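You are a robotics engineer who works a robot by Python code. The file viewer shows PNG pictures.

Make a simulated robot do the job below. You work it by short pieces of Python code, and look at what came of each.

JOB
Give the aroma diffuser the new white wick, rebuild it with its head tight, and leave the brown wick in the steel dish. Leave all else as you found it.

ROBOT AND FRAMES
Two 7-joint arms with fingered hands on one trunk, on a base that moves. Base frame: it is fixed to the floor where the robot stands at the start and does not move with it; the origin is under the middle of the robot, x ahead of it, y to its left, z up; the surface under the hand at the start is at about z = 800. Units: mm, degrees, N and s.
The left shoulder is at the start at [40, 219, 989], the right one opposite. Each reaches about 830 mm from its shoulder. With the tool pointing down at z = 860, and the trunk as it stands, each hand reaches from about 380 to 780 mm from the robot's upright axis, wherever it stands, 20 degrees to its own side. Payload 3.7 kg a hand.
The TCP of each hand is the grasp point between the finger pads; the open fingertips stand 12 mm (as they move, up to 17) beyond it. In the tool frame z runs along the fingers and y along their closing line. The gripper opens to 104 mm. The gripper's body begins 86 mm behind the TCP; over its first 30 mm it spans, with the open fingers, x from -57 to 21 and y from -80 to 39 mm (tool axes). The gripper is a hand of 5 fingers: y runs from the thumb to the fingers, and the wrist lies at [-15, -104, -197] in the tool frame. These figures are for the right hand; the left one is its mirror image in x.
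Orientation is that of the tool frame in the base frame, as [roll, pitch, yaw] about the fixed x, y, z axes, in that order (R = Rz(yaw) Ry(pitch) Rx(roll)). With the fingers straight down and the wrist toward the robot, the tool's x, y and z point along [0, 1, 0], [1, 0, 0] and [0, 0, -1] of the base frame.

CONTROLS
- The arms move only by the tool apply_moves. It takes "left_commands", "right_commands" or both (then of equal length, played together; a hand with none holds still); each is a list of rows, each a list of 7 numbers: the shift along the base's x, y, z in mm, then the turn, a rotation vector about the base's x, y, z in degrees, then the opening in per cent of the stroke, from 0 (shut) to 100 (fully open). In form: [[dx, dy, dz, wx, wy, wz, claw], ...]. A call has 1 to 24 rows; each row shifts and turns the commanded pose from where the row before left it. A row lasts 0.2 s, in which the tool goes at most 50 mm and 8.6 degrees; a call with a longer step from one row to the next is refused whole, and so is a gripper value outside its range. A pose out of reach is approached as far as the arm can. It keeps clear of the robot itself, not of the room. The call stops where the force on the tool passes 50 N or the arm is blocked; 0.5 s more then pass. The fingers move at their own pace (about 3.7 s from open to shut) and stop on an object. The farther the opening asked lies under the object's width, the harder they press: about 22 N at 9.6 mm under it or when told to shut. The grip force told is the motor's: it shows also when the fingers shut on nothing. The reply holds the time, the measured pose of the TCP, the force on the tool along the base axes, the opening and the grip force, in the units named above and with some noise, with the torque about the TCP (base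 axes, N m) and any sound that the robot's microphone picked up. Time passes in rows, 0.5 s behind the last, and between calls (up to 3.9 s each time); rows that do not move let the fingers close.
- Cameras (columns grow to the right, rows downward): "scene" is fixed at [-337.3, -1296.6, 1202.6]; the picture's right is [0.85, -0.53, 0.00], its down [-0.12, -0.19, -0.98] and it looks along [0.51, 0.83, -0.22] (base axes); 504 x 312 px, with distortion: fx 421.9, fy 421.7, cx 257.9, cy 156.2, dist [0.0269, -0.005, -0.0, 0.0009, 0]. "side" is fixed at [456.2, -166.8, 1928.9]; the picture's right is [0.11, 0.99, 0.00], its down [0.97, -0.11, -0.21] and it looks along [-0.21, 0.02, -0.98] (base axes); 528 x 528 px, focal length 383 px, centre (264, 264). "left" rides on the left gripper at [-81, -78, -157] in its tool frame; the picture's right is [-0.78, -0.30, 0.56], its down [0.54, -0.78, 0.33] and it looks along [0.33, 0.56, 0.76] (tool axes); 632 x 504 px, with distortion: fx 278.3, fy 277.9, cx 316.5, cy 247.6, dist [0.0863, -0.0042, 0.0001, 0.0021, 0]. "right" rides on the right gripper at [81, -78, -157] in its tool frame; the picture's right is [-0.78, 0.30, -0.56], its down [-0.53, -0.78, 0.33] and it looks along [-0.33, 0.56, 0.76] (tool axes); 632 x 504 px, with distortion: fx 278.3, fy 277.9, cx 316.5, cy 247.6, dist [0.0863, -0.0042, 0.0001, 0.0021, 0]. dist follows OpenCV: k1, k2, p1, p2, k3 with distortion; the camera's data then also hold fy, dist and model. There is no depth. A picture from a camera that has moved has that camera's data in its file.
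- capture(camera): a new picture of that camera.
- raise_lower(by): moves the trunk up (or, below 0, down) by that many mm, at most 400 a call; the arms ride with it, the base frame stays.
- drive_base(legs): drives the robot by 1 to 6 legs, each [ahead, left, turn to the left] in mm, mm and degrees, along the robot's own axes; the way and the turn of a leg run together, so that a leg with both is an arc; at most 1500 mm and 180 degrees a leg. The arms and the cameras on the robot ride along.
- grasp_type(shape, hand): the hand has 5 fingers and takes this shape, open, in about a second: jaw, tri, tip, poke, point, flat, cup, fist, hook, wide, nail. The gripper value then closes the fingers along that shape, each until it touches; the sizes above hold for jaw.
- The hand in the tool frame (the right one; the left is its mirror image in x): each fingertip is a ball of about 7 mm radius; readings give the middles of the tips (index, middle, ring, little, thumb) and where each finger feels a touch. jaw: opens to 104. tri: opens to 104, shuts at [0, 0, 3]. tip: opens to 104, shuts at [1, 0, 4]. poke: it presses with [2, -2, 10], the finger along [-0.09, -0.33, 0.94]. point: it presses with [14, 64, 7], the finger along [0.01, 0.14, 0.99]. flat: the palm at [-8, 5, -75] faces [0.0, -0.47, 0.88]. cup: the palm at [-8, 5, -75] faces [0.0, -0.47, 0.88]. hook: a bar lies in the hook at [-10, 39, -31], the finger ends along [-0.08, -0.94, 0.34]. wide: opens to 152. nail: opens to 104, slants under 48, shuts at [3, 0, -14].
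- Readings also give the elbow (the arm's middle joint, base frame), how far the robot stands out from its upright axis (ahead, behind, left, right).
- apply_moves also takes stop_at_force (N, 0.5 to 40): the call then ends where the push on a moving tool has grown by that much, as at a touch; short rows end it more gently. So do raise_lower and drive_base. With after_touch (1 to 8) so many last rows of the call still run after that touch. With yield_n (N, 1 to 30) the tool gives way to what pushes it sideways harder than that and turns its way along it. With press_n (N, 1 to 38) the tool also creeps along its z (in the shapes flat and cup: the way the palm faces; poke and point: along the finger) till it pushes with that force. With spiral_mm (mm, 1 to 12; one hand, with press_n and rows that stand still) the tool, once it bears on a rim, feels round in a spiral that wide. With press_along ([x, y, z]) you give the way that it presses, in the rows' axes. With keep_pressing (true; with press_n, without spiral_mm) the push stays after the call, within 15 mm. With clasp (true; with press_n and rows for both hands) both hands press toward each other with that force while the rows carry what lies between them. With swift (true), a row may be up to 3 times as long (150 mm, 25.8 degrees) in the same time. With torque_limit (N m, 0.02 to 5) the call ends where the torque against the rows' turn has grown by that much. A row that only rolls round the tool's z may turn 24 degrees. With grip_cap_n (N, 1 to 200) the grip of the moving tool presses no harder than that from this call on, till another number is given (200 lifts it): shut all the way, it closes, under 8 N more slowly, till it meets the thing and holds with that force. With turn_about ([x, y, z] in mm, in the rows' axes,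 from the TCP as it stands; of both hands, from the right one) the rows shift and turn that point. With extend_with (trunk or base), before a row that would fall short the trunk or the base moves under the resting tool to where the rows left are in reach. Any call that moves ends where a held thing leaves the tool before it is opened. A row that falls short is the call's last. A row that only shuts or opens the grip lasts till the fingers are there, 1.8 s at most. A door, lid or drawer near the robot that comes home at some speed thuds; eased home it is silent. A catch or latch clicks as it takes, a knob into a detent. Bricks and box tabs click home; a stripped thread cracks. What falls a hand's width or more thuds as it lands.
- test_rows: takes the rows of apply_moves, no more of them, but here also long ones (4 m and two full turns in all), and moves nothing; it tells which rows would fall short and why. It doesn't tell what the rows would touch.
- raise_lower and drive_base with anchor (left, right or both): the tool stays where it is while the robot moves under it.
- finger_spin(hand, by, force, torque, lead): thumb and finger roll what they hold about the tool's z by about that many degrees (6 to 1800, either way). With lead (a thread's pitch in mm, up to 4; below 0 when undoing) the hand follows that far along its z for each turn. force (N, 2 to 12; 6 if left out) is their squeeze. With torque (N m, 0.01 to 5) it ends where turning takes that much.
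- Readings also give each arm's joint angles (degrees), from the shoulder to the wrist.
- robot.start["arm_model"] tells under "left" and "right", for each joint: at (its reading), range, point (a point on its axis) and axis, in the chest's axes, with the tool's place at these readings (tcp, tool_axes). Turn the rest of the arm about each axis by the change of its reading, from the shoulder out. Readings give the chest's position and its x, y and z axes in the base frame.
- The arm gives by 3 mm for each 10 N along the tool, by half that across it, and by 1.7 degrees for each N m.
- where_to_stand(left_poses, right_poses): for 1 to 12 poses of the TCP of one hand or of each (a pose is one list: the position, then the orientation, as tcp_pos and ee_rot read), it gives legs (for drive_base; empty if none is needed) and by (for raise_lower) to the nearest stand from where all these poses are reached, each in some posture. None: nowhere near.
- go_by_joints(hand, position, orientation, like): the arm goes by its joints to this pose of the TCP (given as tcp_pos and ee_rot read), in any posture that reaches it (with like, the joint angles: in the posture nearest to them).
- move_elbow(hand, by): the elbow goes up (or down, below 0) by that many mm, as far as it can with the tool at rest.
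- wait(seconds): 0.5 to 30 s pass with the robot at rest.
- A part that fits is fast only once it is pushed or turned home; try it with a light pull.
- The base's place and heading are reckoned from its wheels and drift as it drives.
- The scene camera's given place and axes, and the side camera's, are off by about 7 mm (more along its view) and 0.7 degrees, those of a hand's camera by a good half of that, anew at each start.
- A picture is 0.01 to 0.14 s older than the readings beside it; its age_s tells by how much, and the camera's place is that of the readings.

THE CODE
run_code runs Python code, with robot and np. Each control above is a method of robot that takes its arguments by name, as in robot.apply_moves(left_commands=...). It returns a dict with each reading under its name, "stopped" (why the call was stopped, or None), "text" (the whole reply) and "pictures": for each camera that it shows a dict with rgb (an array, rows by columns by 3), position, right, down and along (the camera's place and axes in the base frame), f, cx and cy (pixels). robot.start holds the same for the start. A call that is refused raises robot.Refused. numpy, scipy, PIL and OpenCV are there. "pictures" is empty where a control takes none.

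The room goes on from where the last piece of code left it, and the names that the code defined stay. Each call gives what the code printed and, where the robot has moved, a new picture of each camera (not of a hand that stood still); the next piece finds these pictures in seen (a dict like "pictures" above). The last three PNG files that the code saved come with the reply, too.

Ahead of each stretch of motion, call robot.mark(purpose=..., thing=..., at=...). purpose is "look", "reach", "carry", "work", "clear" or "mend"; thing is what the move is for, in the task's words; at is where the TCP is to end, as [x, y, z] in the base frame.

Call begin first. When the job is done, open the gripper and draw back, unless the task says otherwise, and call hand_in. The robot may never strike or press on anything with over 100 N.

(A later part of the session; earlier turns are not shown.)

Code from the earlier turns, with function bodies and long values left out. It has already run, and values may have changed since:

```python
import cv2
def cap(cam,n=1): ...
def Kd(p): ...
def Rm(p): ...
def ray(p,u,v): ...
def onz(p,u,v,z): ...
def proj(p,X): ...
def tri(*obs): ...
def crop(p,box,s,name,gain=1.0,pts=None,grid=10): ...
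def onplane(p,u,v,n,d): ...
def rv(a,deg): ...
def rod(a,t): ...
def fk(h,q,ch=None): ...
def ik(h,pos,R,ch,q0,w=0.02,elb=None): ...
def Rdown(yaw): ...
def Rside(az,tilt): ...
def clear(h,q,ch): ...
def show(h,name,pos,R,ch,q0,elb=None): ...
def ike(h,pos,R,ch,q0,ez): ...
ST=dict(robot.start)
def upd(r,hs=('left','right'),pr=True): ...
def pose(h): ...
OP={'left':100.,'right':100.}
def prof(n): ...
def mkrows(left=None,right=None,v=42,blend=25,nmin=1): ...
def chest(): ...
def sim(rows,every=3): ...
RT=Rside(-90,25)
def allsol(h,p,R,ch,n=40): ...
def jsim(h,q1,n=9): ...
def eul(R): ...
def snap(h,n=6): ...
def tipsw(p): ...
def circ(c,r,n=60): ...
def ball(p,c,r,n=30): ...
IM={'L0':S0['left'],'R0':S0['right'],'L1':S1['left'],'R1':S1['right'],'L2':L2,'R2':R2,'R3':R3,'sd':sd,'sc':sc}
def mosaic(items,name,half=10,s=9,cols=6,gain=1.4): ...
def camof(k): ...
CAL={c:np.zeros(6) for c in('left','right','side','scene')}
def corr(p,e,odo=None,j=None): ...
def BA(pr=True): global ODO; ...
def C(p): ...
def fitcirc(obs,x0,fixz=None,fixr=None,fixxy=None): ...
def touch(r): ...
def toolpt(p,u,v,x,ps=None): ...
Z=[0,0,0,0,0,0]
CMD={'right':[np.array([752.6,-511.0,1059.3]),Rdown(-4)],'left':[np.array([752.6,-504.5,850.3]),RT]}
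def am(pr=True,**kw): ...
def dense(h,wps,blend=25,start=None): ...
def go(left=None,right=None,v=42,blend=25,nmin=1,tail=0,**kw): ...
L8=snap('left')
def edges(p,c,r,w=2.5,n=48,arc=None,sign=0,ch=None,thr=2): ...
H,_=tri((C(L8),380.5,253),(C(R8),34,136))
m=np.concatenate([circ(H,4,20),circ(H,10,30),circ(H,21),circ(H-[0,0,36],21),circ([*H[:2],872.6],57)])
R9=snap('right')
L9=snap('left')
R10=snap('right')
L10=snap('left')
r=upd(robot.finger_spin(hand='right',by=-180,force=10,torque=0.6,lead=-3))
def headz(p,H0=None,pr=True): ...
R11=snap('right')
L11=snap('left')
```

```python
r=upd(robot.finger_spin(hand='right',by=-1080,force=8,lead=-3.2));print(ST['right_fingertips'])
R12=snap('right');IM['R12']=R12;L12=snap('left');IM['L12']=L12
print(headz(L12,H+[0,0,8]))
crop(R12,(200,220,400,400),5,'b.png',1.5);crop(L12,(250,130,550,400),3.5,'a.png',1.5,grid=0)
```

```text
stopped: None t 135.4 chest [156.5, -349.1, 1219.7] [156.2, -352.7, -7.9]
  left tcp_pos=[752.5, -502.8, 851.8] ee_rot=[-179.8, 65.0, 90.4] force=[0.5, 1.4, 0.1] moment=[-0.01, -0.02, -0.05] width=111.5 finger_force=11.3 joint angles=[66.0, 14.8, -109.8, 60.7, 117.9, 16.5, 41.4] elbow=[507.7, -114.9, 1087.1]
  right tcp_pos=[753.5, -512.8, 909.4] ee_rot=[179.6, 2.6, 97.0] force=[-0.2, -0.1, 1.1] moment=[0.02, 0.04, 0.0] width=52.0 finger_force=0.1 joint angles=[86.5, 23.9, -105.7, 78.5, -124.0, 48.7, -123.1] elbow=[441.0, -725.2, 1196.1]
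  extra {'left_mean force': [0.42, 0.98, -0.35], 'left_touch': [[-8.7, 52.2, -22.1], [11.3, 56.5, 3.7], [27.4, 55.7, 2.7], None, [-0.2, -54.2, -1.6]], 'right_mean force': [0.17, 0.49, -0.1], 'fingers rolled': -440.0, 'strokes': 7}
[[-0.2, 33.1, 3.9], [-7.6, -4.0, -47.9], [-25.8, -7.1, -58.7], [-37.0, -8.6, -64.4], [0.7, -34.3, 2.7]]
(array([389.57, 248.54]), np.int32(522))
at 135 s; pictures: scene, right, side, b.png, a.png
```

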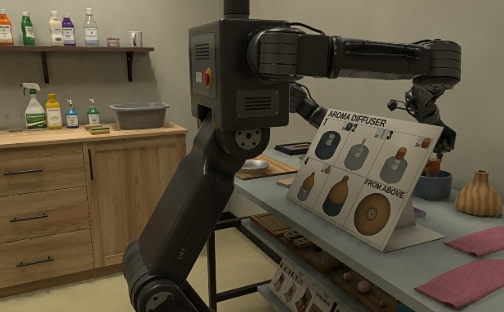

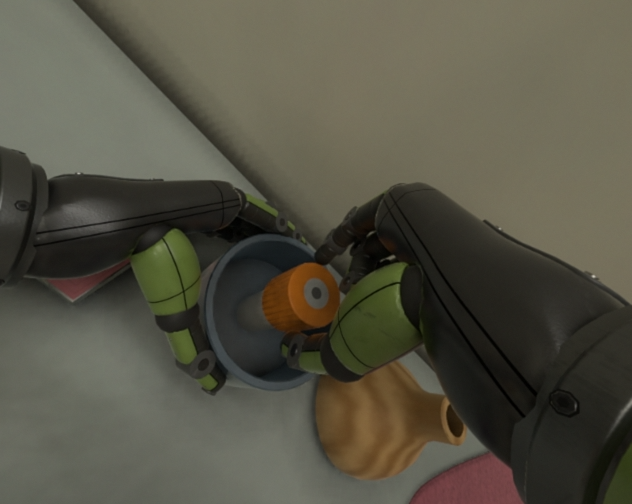

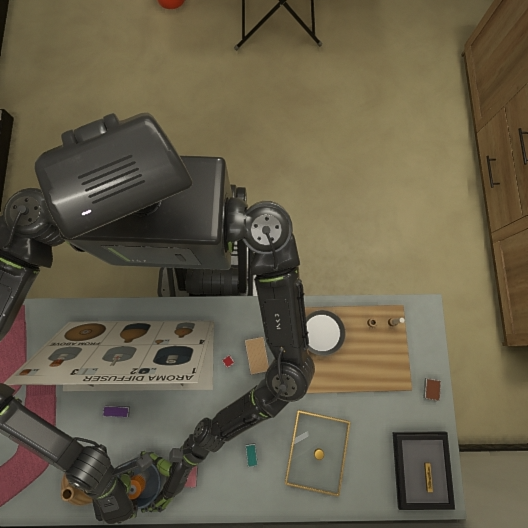

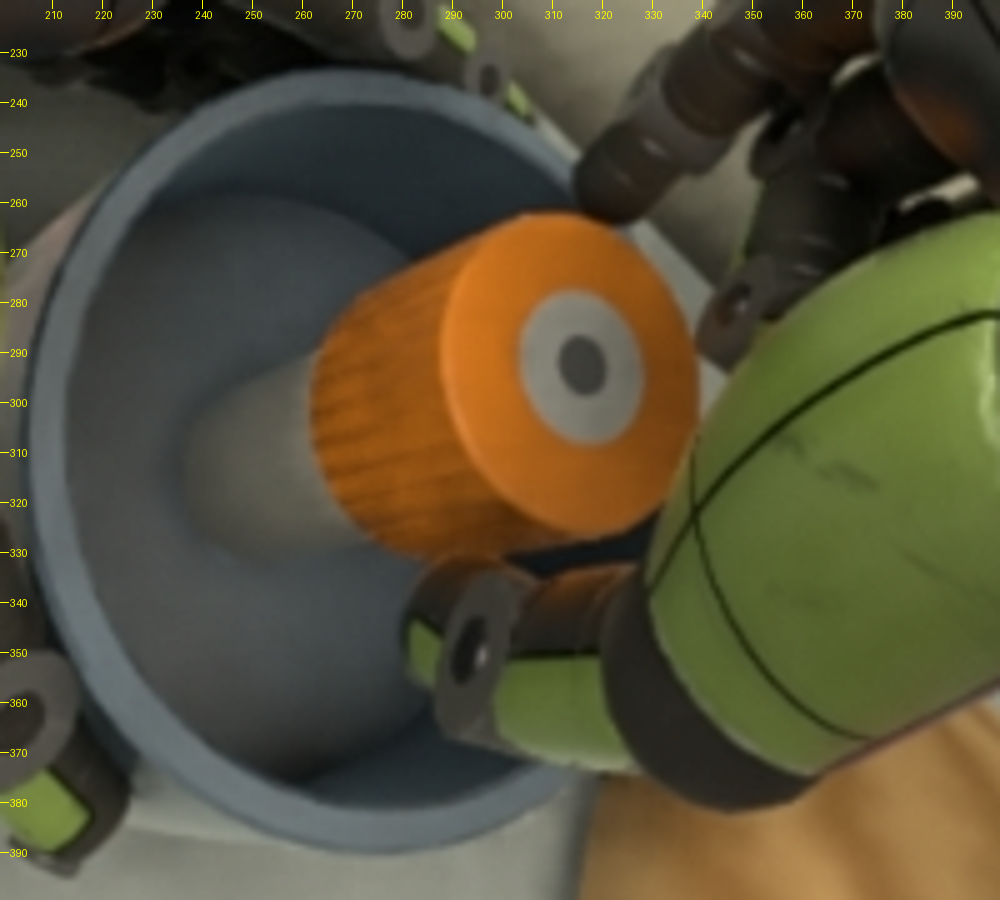

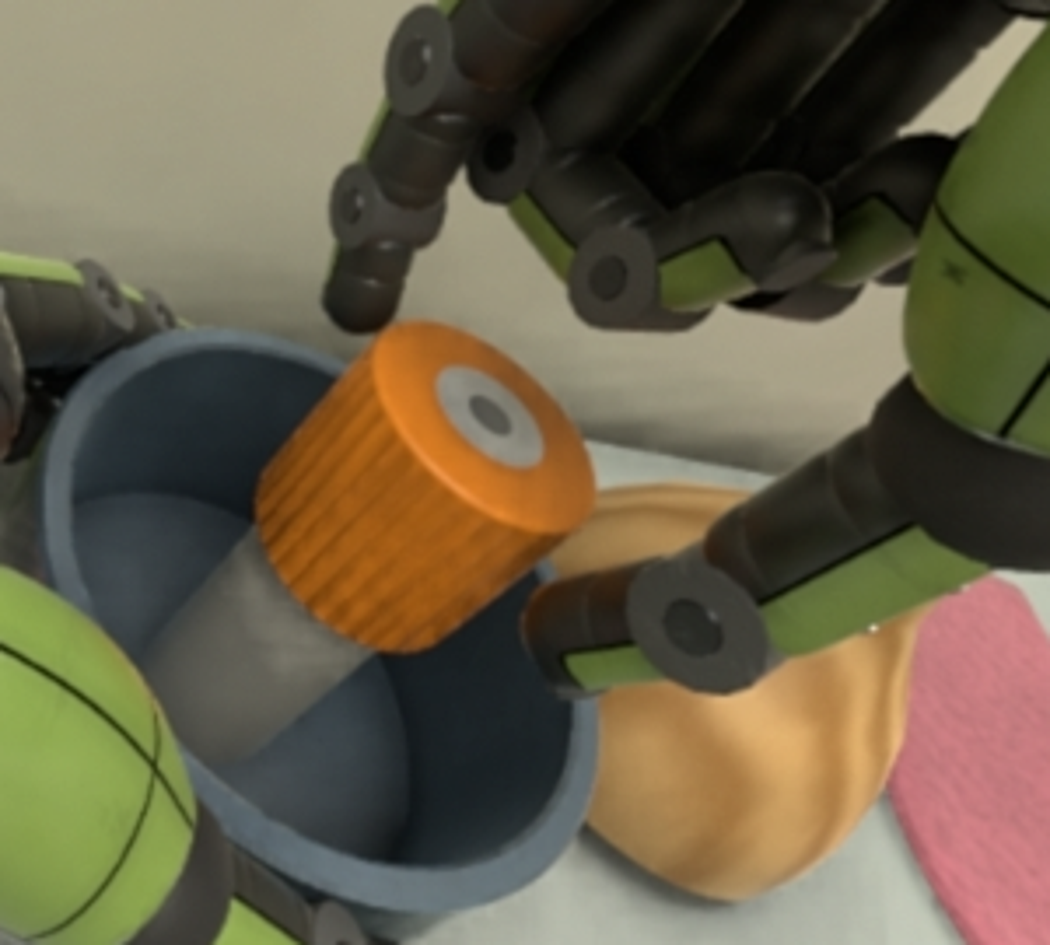

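```python
print(r['text'][-400:])
def rimhead(p,hz,pr=True,c0=None):
    q=C(p);x=np.array([*(H[:2] if c0 is None else c0),872.6,52.5])
    arc=(lambda uv,a:(uv[1]<282 and uv[0]<335) or (uv[0]>320 and uv[1]>305)) if p['hand']=='left' else (lambda uv,a:uv[0]<300)
    for w in(3.5,2.5,1.5):
        e=edges(q,x[:3],x[3],w,72,arc,ch=[.5,.5,.5]);x,rm=fitcirc([(q,e)],x,fixz=872.6)
    y=np.array([x[0],x[1],hz,10.])
    uv,_=headz(p,y[:3]);o,d=ray(q,*uv);n=np.array([d[0],d[1],0]);X=o+d*((x[:3]-o)@n)/(d@n)
    if pr: print(p['hand'],'rim',x,rm,len(e),'head',X.round(2))
    return x,X
for p,z in((L8,911),(L9,911),(L10,911),(L11,913),(L12,917),(R9,911),(R11,913),(R12,917)):
    try: rimhead(p,z)
    except Exception as ex: print(ex)
```

```text
]]
right_joint angles: [86.5, 23.9, -105.7, 78.5, -124.0, 48.7, -123.1]
right_elbow: [441.0, -725.2, 1196.1]
trunk travel left (down, up): [-457.0, 15.0]
robot x, y, heading: [156.2, -352.7, -7.9]
stands out: [692.0, 300.0, 359.0, 405.0]
chest position: [156.5, -349.1, 1219.7]
chest axes: [[0.991, -0.1337, -0.0037], [0.1337, 0.991, 0.0001], [0.0037, -0.0006, 1.0]]
fingers rolled: -440.0
strokes: 7
left rim [ 754.44 -511.48  872.6    52.44] 0.44 42 head [ 754.19 -511.64  911.3 ]
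left rim [ 752.93 -508.83  872.6    51.5 ] 0.33 41 head [ 752.63 -509.02  910.6 ]
left rim [ 752.92 -508.75  872.6    51.46] 0.47 40 head [ 752.53 -509.    910.63]
left rim [ 753.75 -510.55  872.6    51.58] 0.45 37 head [ 753.43 -510.75  912.05]
left rim [ 752.73 -510.11  872.6    51.78] 0.42 36 head [ 752.32 -510.37  915.79]
right rim [ 754.1  -511.34  872.6    52.59] 0.24 45 head [ 754.08 -511.35  910.34]
right rim [ 752.98 -510.56  872.6    52.32] 0.35 41 head [ 753.05 -510.52  911.71]
right rim [ 753.12 -510.78  872.6    52.2 ] 0.32 43 head [ 753.1  -510.8   915.36]
at 135 s; pictures: none, as the robot has not moved
```

```python
CMD['right']=list(pose('right'))
r=go(right=[([753.2,-510.8,908],Rdown(-8),50)],v=36)
r=upd(robot.finger_spin(hand='right',by=-720,force=8,lead=-3));print(ST['right_fingertips']);print(r['text'][-200:])
R13=snap('right');IM['R13']=R13;L13=snap('left');IM['L13']=L13
crop(R13,(200,220,400,400),5,'b.png',1.5);crop(L13,(250,130,550,400),3.5,'a.png',1.5,grid=0)
for p in(L13,R13): rimhead(p,919)
```

```text
stopped: None t 136.6 chest [156.6, -349.0, 1219.7] [156.2, -352.7, -7.9]
  right tcp_pos=[753.8, -510.0, 908.5] ee_rot=[179.8, 0.2, 81.8] force=[-0.2, 0.4, 0.7] moment=[-0.02, -0.02, -0.02] width=50.5 finger_force=0.0 joint angles=[85.6, 21.5, -104.4, 78.3, -128.5, 57.7, -106.0] elbow=[448.1, -711.2, 1190.5]
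  extra {'left_touch': [[-7.9, 52.1, -22.6], [11.1, 56.7, 3.4], [26.6, 55.3, 1.4], None, [0.5, -53.8, -1.8]], "right joints allow a turn about the tool's z of": [80.0, -40.0]}
  cmd right [ 753.2 -510.8  908. ]
stopped: it has come off its thread and is still held t 155.2 chest [156.6, -349.1, 1219.7] [156.3, -352.7, -7.9]
  left tcp_pos=[752.5, -502.8, 851.8] ee_rot=[-179.8, 65.0, 90.5] force=[0.3, 1.1, 0.1] moment=[-0.02, -0.01, -0.08] width=111.9 finger_force=12.8 joint angles=[66.0, 14.7, -109.8, 60.7, 118.0, 16.5, 41.3] elbow=[507.7, -114.9, 1087.1]
  right tcp_pos=[754.5, -510.6, 915.9] ee_rot=[179.8, 0.4, 101.8] force=[0.1, 0.9, -0.6] moment=[0.03, 0.0, 0.01] width=37.7 finger_force=3.6 joint angles=[87.1, 25.2, -105.7, 77.5, -117.7, 44.2, -131.4] elbow=[438.4, -728.1, 1201.8]
  extra {'left_touch': [[-7.8, 52.0, -22.4], [10.7, 57.0, 3.5], [27.2, 54.5, 1.3], None, [0.6, -55.2, 0.2]], 'right_touch': [[-1.0, 18.8, 3.7], None, None, None, [0.4, -21.4, 2.5]], 'fingers rolled': -140.0, 'strokes': 2}
[[-0.2, 25.1, 3.7], [-7.6, -3.1, -54.9], [-25.0, -4.8, -62.8], [-36.0, -6.1, -68.1], [1.1, -27.6, 2.8]]
n: [156.6, -349.1, 1219.7]
chest axes: [[0.991, -0.1337, -0.0037], [0.1337, 0.991, 0.0], [0.0037, -0.0005, 1.0]]
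fingers rolled: -140.0
strokes: 2
stopped: it has come off its thread and is still held
left rim [ 752.58 -510.08  872.6    51.74] 0.42 39 head [ 752.2  -510.31  923.64]
right rim [ 752.91 -510.84  872.6    52.08] 0.29 43 head [ 752.57 -511.35  924.38]
at 155 s; pictures: scene, right, side, b.png, a.png
```

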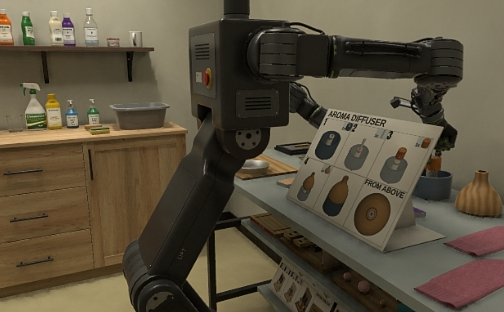

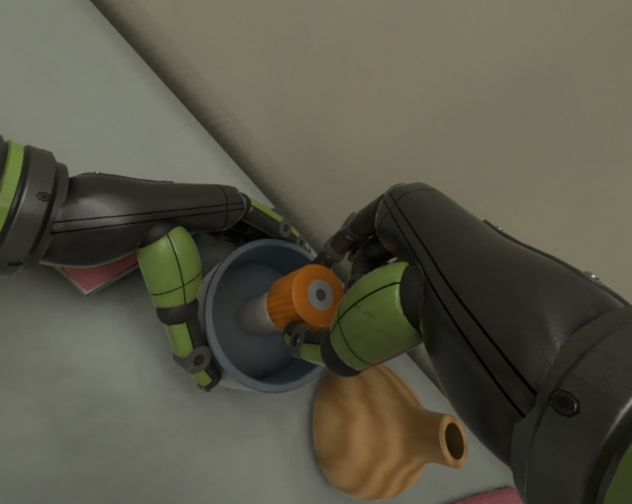

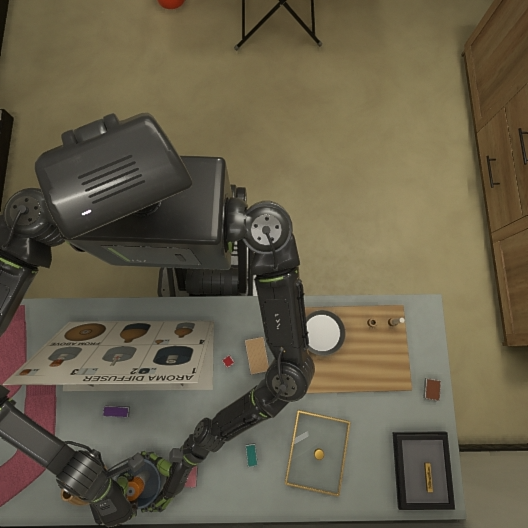

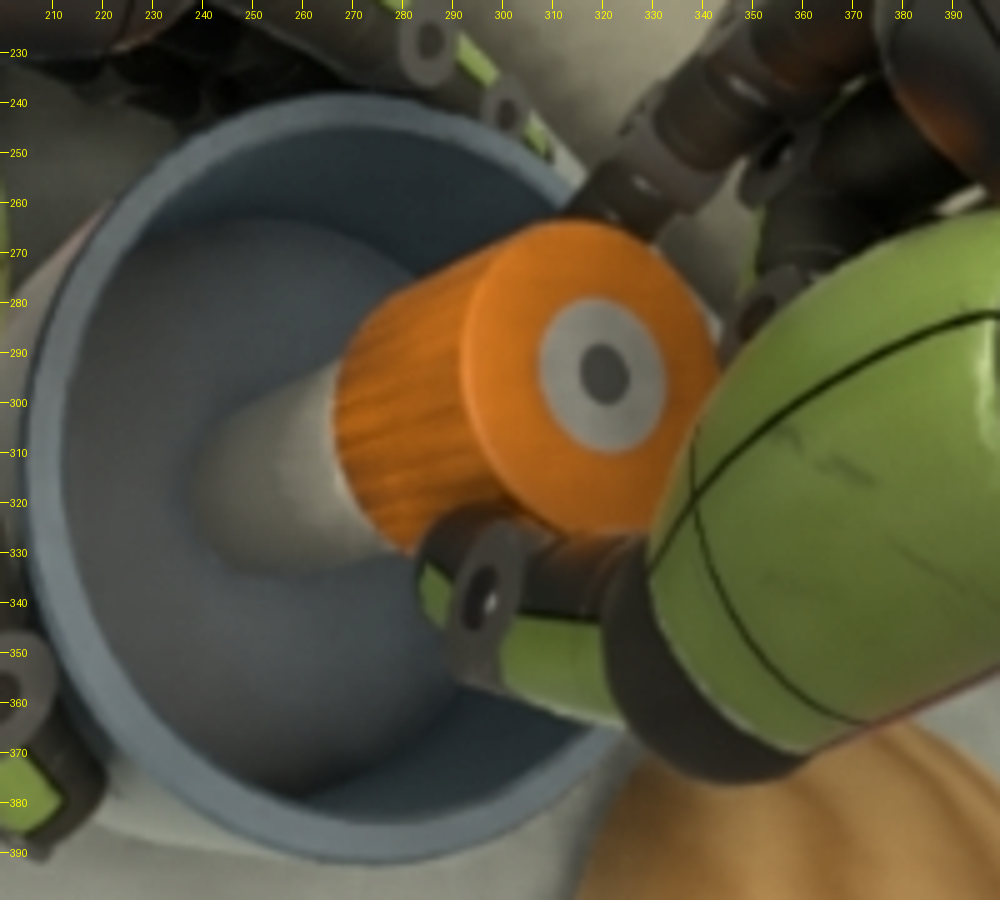

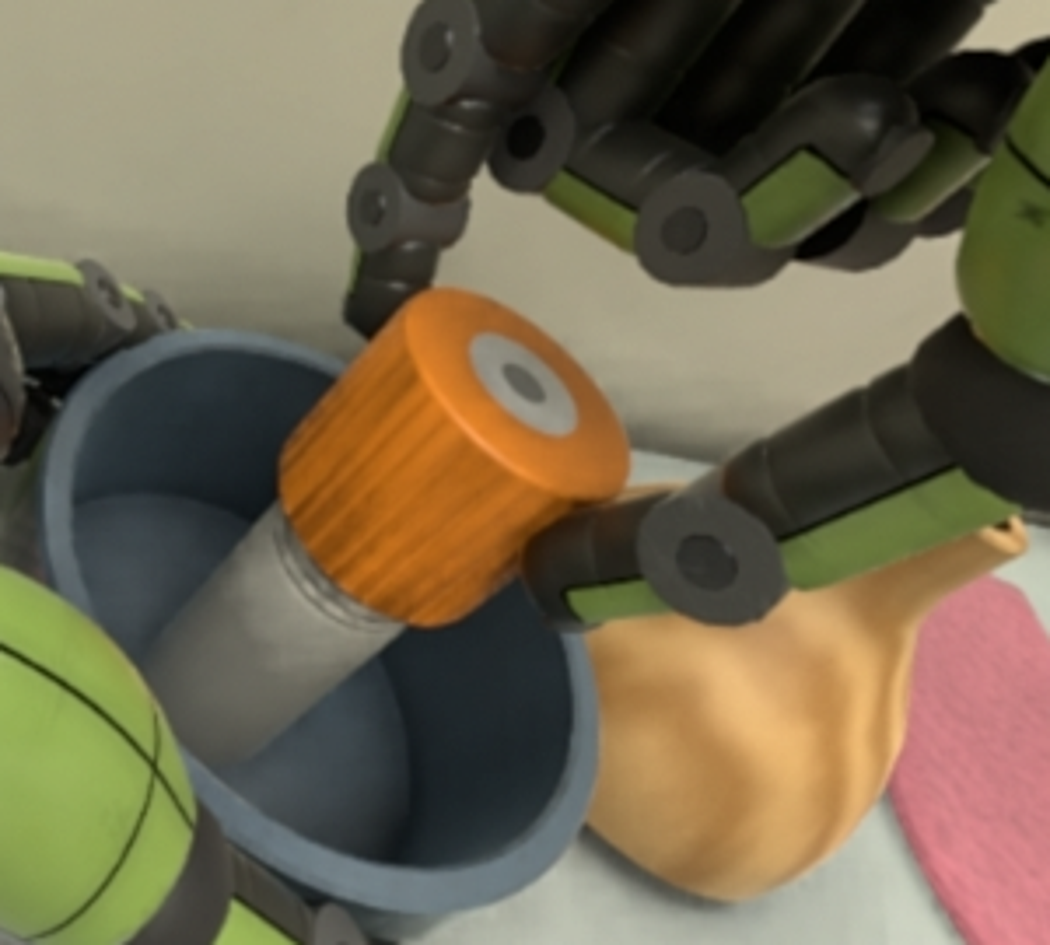

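```python
CMD['right']=list(pose('right'));HEADOFF=(CMD['right'][0].copy(),CMD['right'][1].copy())
robot.mark(purpose='carry',thing='diffuser head',at=[750,-675,975])
r=am(right_commands=[[0,0,d,0,0,0,32] for d in(0,3,7,10,12,10)],grip_cap_n=10)
R14=snap('right');IM['R14']=R14;L14=snap('left');IM['L14']=L14
crop(R14,(200,220,400,400),5,'b.png',1.5);crop(L14,(250,100,550,400),3.5,'a.png',1.5,grid=20)
```

```text
stopped: None t 156.9 chest [156.5, -349.2, 1219.7] [156.2, -352.7, -7.9]
  right tcp_pos=[753.2, -510.6, 958.7] ee_rot=[179.8, 0.4, 101.8] force=[-0.8, 0.3, 0.4] moment=[0.0, -0.02, 0.01] width=37.4 finger_force=4.2 joint angles=[91.3, 26.5, -104.1, 80.2, -113.8, 48.0, -133.2] elbow=[435.1, -734.9, 1222.0]
  extra {'left_touch': [[-8.8, 52.8, -22.0], [11.0, 56.2, 3.1], [27.7, 54.8, 1.8], None, [0.4, -55.1, 0.3]], 'right_touch': [[-0.5, 20.0, 4.4], None, None, None, [0.1, -20.9, 2.7]], "right joints allow a turn about the tool's z of": [100.0, -20.0]}
  cmd right [ 754.5 -510.6  957.9]
at 157 s; pictures: scene, right, side, b.png, a.png
```

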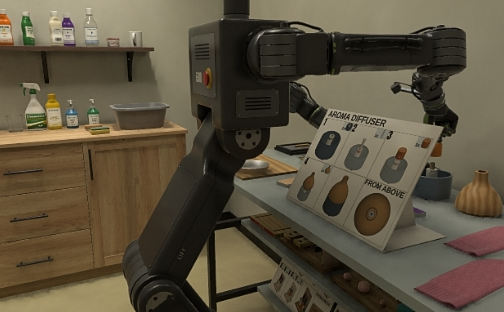

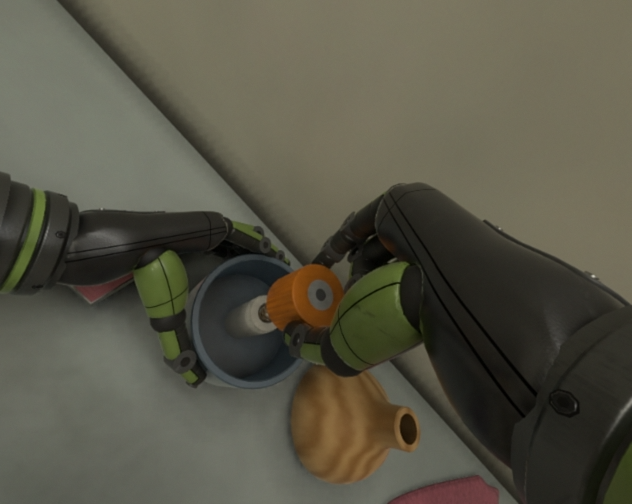

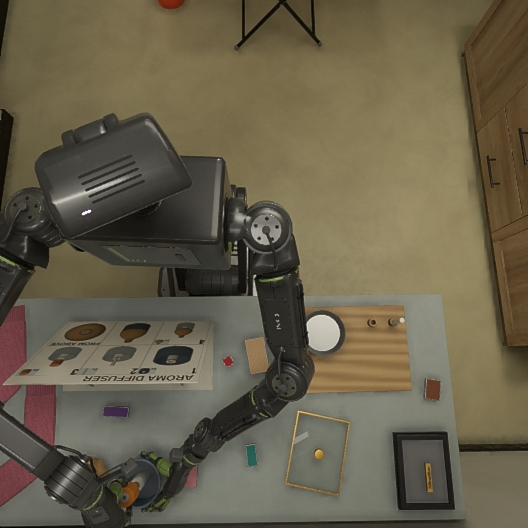

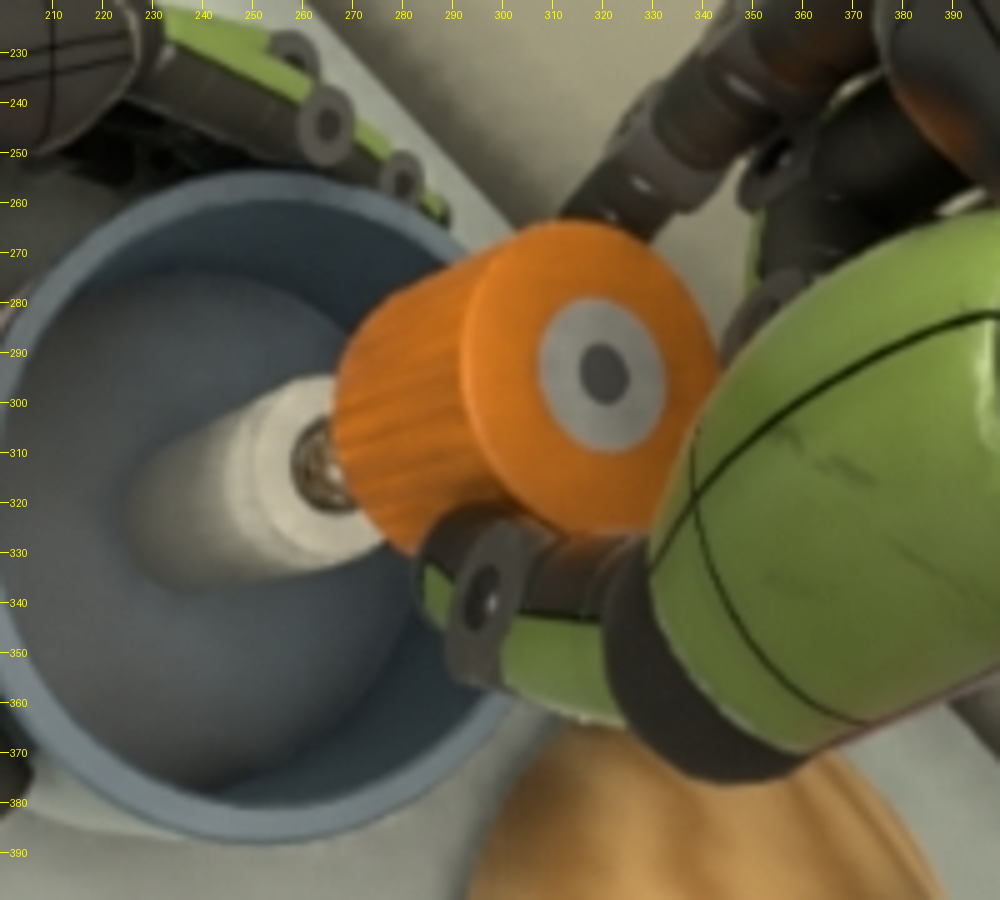

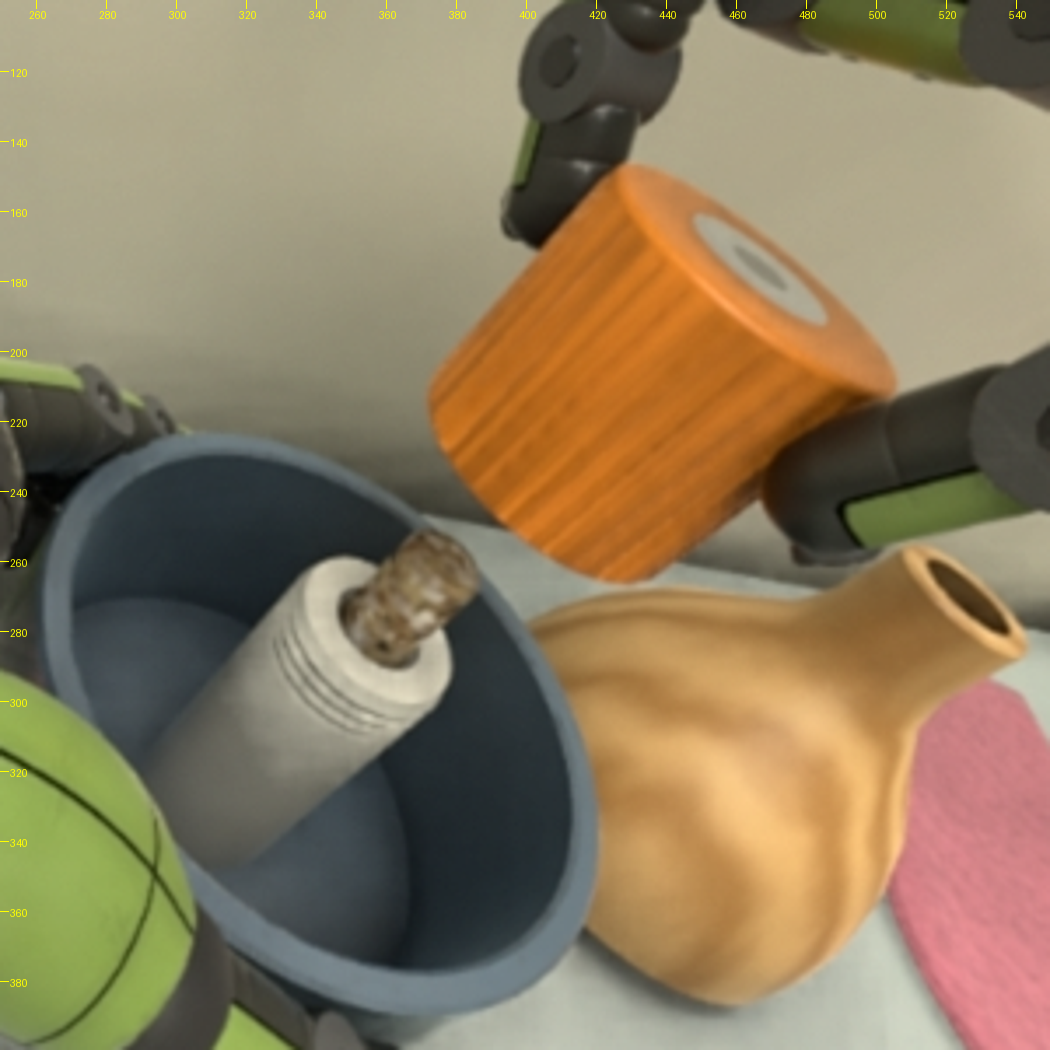

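```python
r=go(right=[([751,-672,972],None,32)],v=24)
R15=snap('right');IM['R15']=R15;L15=snap('left');IM['L15']=L15
A=np.array([753.1,-510.8])
m2=np.concatenate([circ([*A,888],15.5,40),circ([*A,888],8.5,24),circ([*A,906.5],7,20),circ([*A,872.6],52.3)])
crop(L15,(300,230,420,330),9,'a.png',1.5,pts=proj(C(L15),m2));u,v=proj(C(R15),[*A,890])[0].astype(int);crop(R15,(max(u-70,0),v-55,u+70,v+55),8,'b.png',1.5,pts=proj(C(R15),m2))
```

```text
stopped: None t 159.8 chest [156.3, -349.8, 1219.7] [156.2, -352.7, -7.9]
  right tcp_pos=[750.2, -671.1, 969.0] ee_rot=[179.8, 0.3, 101.8] force=[-0.4, -0.6, -0.4] moment=[0.0, -0.02, 0.01] width=37.4 finger_force=3.9 joint angles=[90.8, 43.5, -101.2, 76.2, -98.7, 43.8, -161.4] elbow=[376.6, -806.7, 1218.6]
  extra {'left_touch': [[-7.6, 52.1, -22.1], [10.3, 57.1, 2.5], [27.7, 54.9, 3.1], None, [0.1, -55.7, 0.8]], 'right_touch': [[-0.9, 19.6, 4.2], None, None, None, [-0.2, -21.4, 3.0]], "right joints allow a turn about the tool's z of": [120.0, 0.0]}
  cmd right [ 751. -672.  972.]
at 160 s; pictures: scene, right, side, a.png, b.png
```

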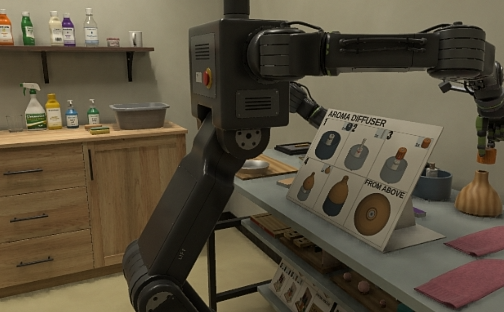

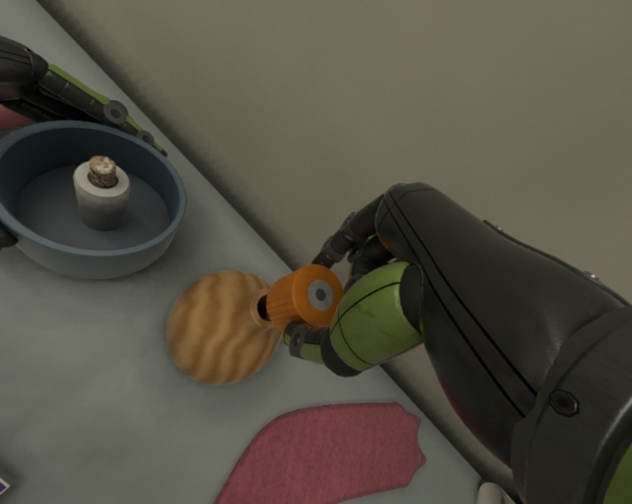

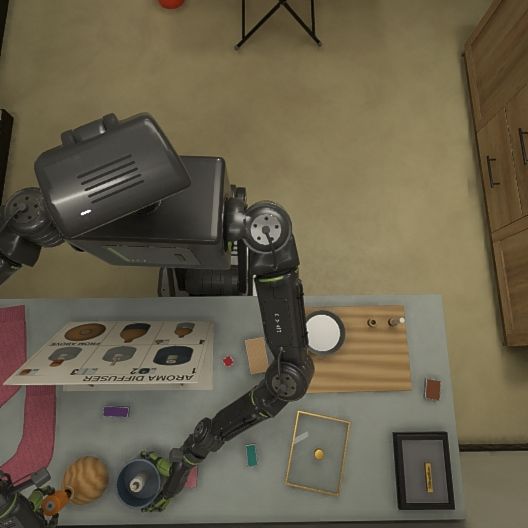

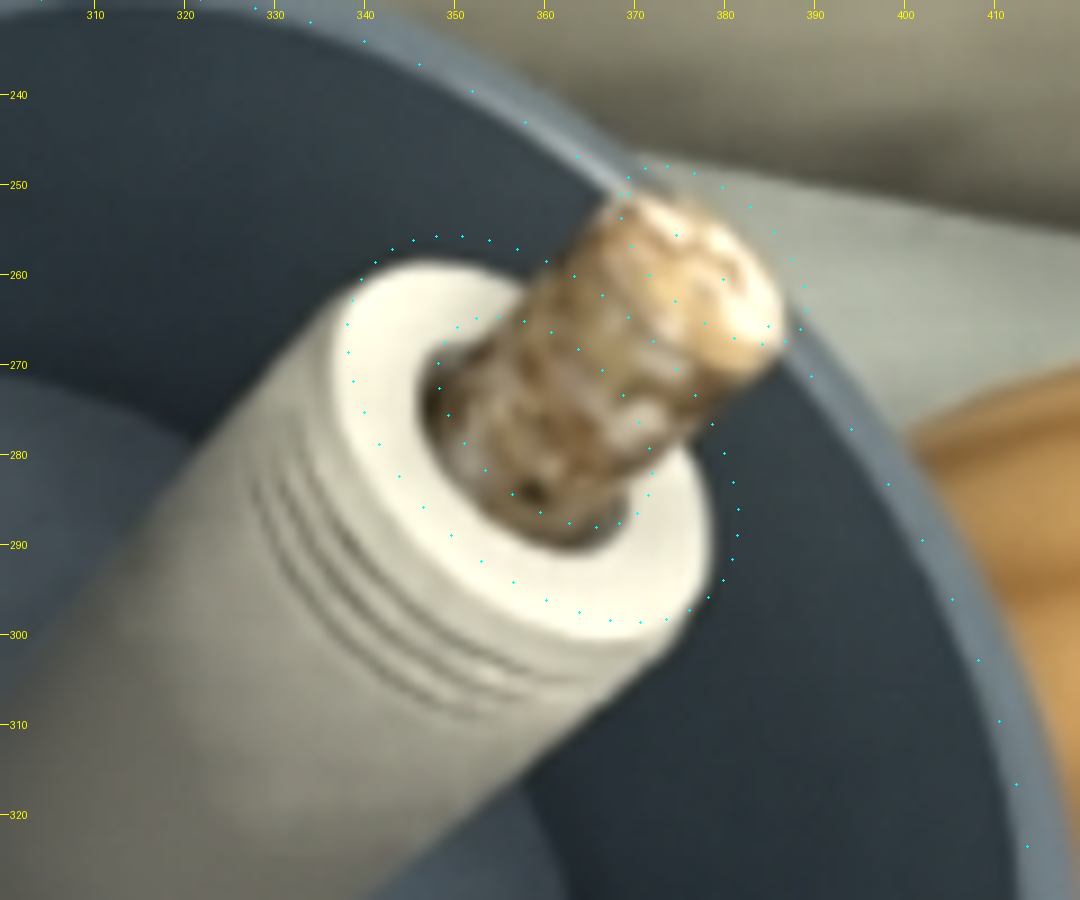

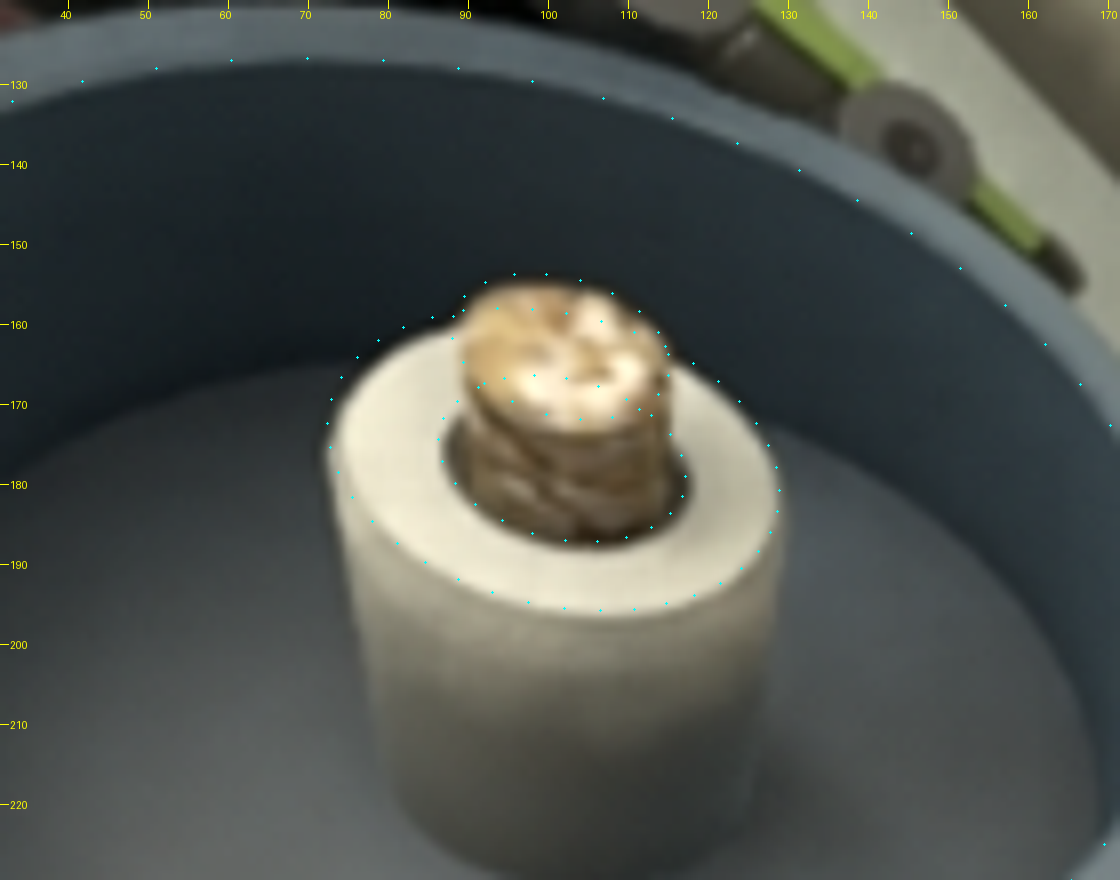

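```python
print('tube',tri((C(L15),357.6,279),(C(R15),102.3,177.8)),'wick',tri((C(L15),376.8,260.8),(C(R15),102.2,164.2)))
q0=corr(IM['R0'],CAL['right'],ODO);q1=corr(IM['L1'],CAL['left']);q2=corr(IM['sd8'],CAL['side'],ODO)
x=np.array([425,8,815,52.])
for w in(7,4,2):
    ob=[(q,edges(q,x[:3],x[3],w if q is not q2 else 2.5,48,(lambda uv,a:not(uv[0]>255 and uv[1]>345)) if q is q0 else None,ch=[-.5,-.5,-.5],thr=15)) for q in(q0,q1,q2)]
    x,rm=fitcirc(ob,x);print(x,rm)
DISH=x
ch=chest()
for tilt in(35,):
  for z in(900,985):
    show('left','grab',[753,-510,z],Rside(-90,tilt),ch,np.array(ST['left_joint angles']))
for az in(-45,-70,-110,-135,-160,-180):
    R=Rside(az,108);hh=np.array([np.cos(np.radians(az)),np.sin(np.radians(az)),0]);p=DISH[:3]+35*hh+[0,0,30]
    print(az)
    for q in([80,60,-110,120,100,-30,0],[60,105,-110,120,130,-25,-60],[30,30,-30,120,60,-60,0]):
        show('left','dish',p,R,ch,np.array(q,float))
```

```text
tube (array([ 753.1, -510.5,  885.5]), [0.4, 0.4]) wick (array([ 753. , -510.8,  904.4]), [0.4, 0.4])
[427.79   6.92 816.33  51.29] 0.44
[427.78   6.93 816.34  51.27] 0.41
[427.78   6.92 816.31  51.27] 0.42
  left grab err 0.0 [  89.    8. -136.   72.  154.   22.   30.] margin 10.0 elbow [ 542. -152. 1199.] clear (np.float64(113.0), 169)
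  left grab err 0.0 [ 105.    7. -142.   82.  161.   22.   36.] margin 3.0 elbow [ 536. -157. 1285.] clear (np.float64(130.0), 186)
-45
  left dish err 0.0 [  65.   71. -112.  137.   30. -104.  124.] margin 7.0 elbow [ 369.  138. 1163.] clear (np.float64(208.0), 156)
  left dish err 0.1 [ -19.   28.   -4.  137.  163.  112. -125.] margin 1.0 elbow [171.  18. 950.] clear (np.float64(208.0), 156)
  left dish err 0.1 [  -3.   62.  -34.  137.   11. -114.   96.] margin 1.0 elbow [ 269.  131. 1060.] clear (np.float64(208.0), 156)
-70
  left dish err 4.4 [  55.   78. -112.  143.    7.  -94.  106.] margin 1.0 elbow [ 331.  155. 1167.] clear (np.float64(243.0), 151)
  left dish err 4.5 [ -32.   10.   10.  143.  163.   85. -161.] margin 1.0 elbow [ 85. -63. 946.] clear (np.float64(242.0), 150)
  left dish err 4.4 [-34.  43.  -5. 143.  -9. -93.  54.] margin 1.0 elbow [ 142.   88. 1015.] clear (np.float64(243.0), 151)
-110
  left dish err 7.5 [  81.  104. -146.  143.  -21.  -49.   72.] margin 1.0 elbow [ 197.  177. 1216.] clear (np.float64(288.0), 245)
  left dish err 7.5 [  45.   98. -115.  143.  154.   53.  -96.] margin 1.0 elbow [ 242.  177. 1235.] clear (np.float64(288.0), 245)
  left dish err 7.5 [  2.  98. -75. 143. -28. -56.  91.] margin 1.0 elbow [ 271.  174. 1245.] clear (np.float64(288.0), 245)
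-135
  left dish err 0.0 [  97.  131. -145.  138.   37.  -23.  -15.] margin 2.0 elbow [  65.  132. 1182.] clear (np.float64(305.0), 316)
  left dish err 0.0 [  42.  108. -112.  138.  138.   26. -100.] margin 6.0 elbow [ 207.  173. 1275.] clear (np.float64(305.0), 316)
  left dish err 0.1 [  31.  107. -103.  139.  -47.  -28.   85.] margin 5.0 elbow [ 226.  172. 1281.] clear (np.float64(305.0), 315)
-160
  left dish err 0.0 [  36.  111. -103.  129.   46.    9.  -24.] margin 15.0 elbow [ 207.  169. 1296.] clear (np.float64(328.0), 385)
  left dish err 0.0 [  75.  119. -128.  129.  115.  -15. -100.] margin 15.0 elbow [ 125.  161. 1246.] clear (np.float64(328.0), 385)
  left dish err 0.0 [ 29. 110. -98. 129.  56.  11. -33.] margin 15.0 elbow [ 219.  168. 1300.] clear (np.float64(328.0), 385)
-180
  left dish err 0.0 [  94.  123. -132.  122.  114.  -44. -114.] margin 15.0 elbow [ 102.  152. 1196.] clear (np.float64(346.0), 432)
  left dish err 0.0 [  79.  117. -125.  122.  126.  -35. -123.] margin 22.0 elbow [ 135.  165. 1235.] clear (np.float64(346.0), 432)
  left dish err 0.0 [ -1. 111. -71. 122.  24.  24. -11.] margin 22.0 elbow [ 274.  158. 1319.] clear (np.float64(346.0), 432)
at 160 s; pictures: none, as the robot has not moved
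```

```python
RW=Rside(-90,36);W0=np.array([753.0,-510.8,897.0])-3*RW[:,2]
robot.mark(purpose='clear',thing='diffuser tank',at=[753,-474,926])
CMD['left']=[np.array([752.5,-503.2,851.2]),RT]
r=am(left_commands=[Z+[96]])
robot.mark(purpose='reach',thing='brown wick',at=[float(x) for x in W0])
r=go(left=[(W0-45*RW[:,2],RW,96)],v=22)
upd(robot.grasp_type(shape='tip',hand='left'),['left']);OP['left']=100;print(ST['left_fingertips'])
R16=snap('right');IM['R16']=R16;L16=snap('left');IM['L16']=L16
A=np.array([753.1,-510.6])
m2=np.concatenate([circ([*A,885.6],15.2,40),circ([*A,885.6],8.5,24),circ([*A,904.4],7,20),circ([*A,872.6],52.3)])
def around(p,X,name,hw=70,hh=55,s=8,pts=None,gain=1.5):
    u,v=proj(C(p),X)[0].astype(int);crop(p,(max(u-hw,0),max(v-hh,0),min(u+hw,632),min(v+hh,504)),s,name,gain,pts=None if pts is None else proj(C(p),pts))
around(L16,[*A,890],'a.png',pts=m2);around(R16,[*A,890],'b.png',pts=m2)
```

```text
stopped: None t 161.9 chest [155.2, -350.1, 1219.1] [156.2, -352.7, -7.9]
  left tcp_pos=[751.2, -501.5, 852.2] ee_rot=[-179.8, 64.9, 90.5] force=[0.3, -0.4, 0.2] moment=[0.0, 0.01, 0.04] width=146.8 finger_force=0.0 joint angles=[66.0, 15.0, -109.7, 60.9, 118.0, 16.5, 41.3] elbow=[508.2, -109.8, 1089.5]
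  extra {'left_mean force': [0.73, 0.6, 0.21], 'right_mean force': [0.0, 0.09, -0.21], 'right_touch': [[-0.8, 20.5, 3.5], None, None, None, [0.5, -21.3, 2.7]], "left joints allow a turn about the tool's z of": [0.0, 0.0]}
  cmd left [ 752.5 -503.2  851.2]
stopped: None t 163.4 chest [155.2, -350.2, 1219.1] [156.2, -352.7, -7.9]
  left tcp_pos=[751.5, -470.4, 925.7] ee_rot=[-179.5, 54.0, 90.5] force=[0.9, 0.5, -0.6] moment=[0.0, -0.01, 0.0] width=146.8 finger_force=0.0 joint angles=[93.1, 16.2, -133.7, 80.6, 157.8, 20.6, 22.2] elbow=[537.0, -103.6, 1223.0]
  extra {'right_touch': [[-1.6, 19.4, 4.0], None, None, None, [-0.2, -22.1, 3.1]], "left joints allow a turn about the tool's z of": [20.0, -10.0]}
  cmd left [ 753.  -472.   925.2]
stopped: None t 164.3 chest [155.3, -350.1, 1219.1] [156.2, -352.7, -7.9]
  left tcp_pos=[751.5, -470.3, 925.8] ee_rot=[-179.5, 54.0, 90.4] force=[0.0, -1.1, 0.7] moment=[0.02, 0.01, -0.02] width=104.1 finger_force=0.1 joint angles=[93.1, 16.3, -133.7, 80.6, 157.7, 20.5, 22.3] elbow=[537.0, -103.6, 1223.0]
  extra {'right_touch': [[-1.0, 19.8, 4.3], None, None, None, [0.2, -21.5, 2.7]]}
[[0.6, 59.7, 2.0], [9.1, -2.0, -41.9], [25.7, -5.4, -49.1], [37.1, -8.2, -56.4], [-1.7, -60.4, 2.1]]
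at 164 s; pictures: scene, left, side, a.png, b.png
```

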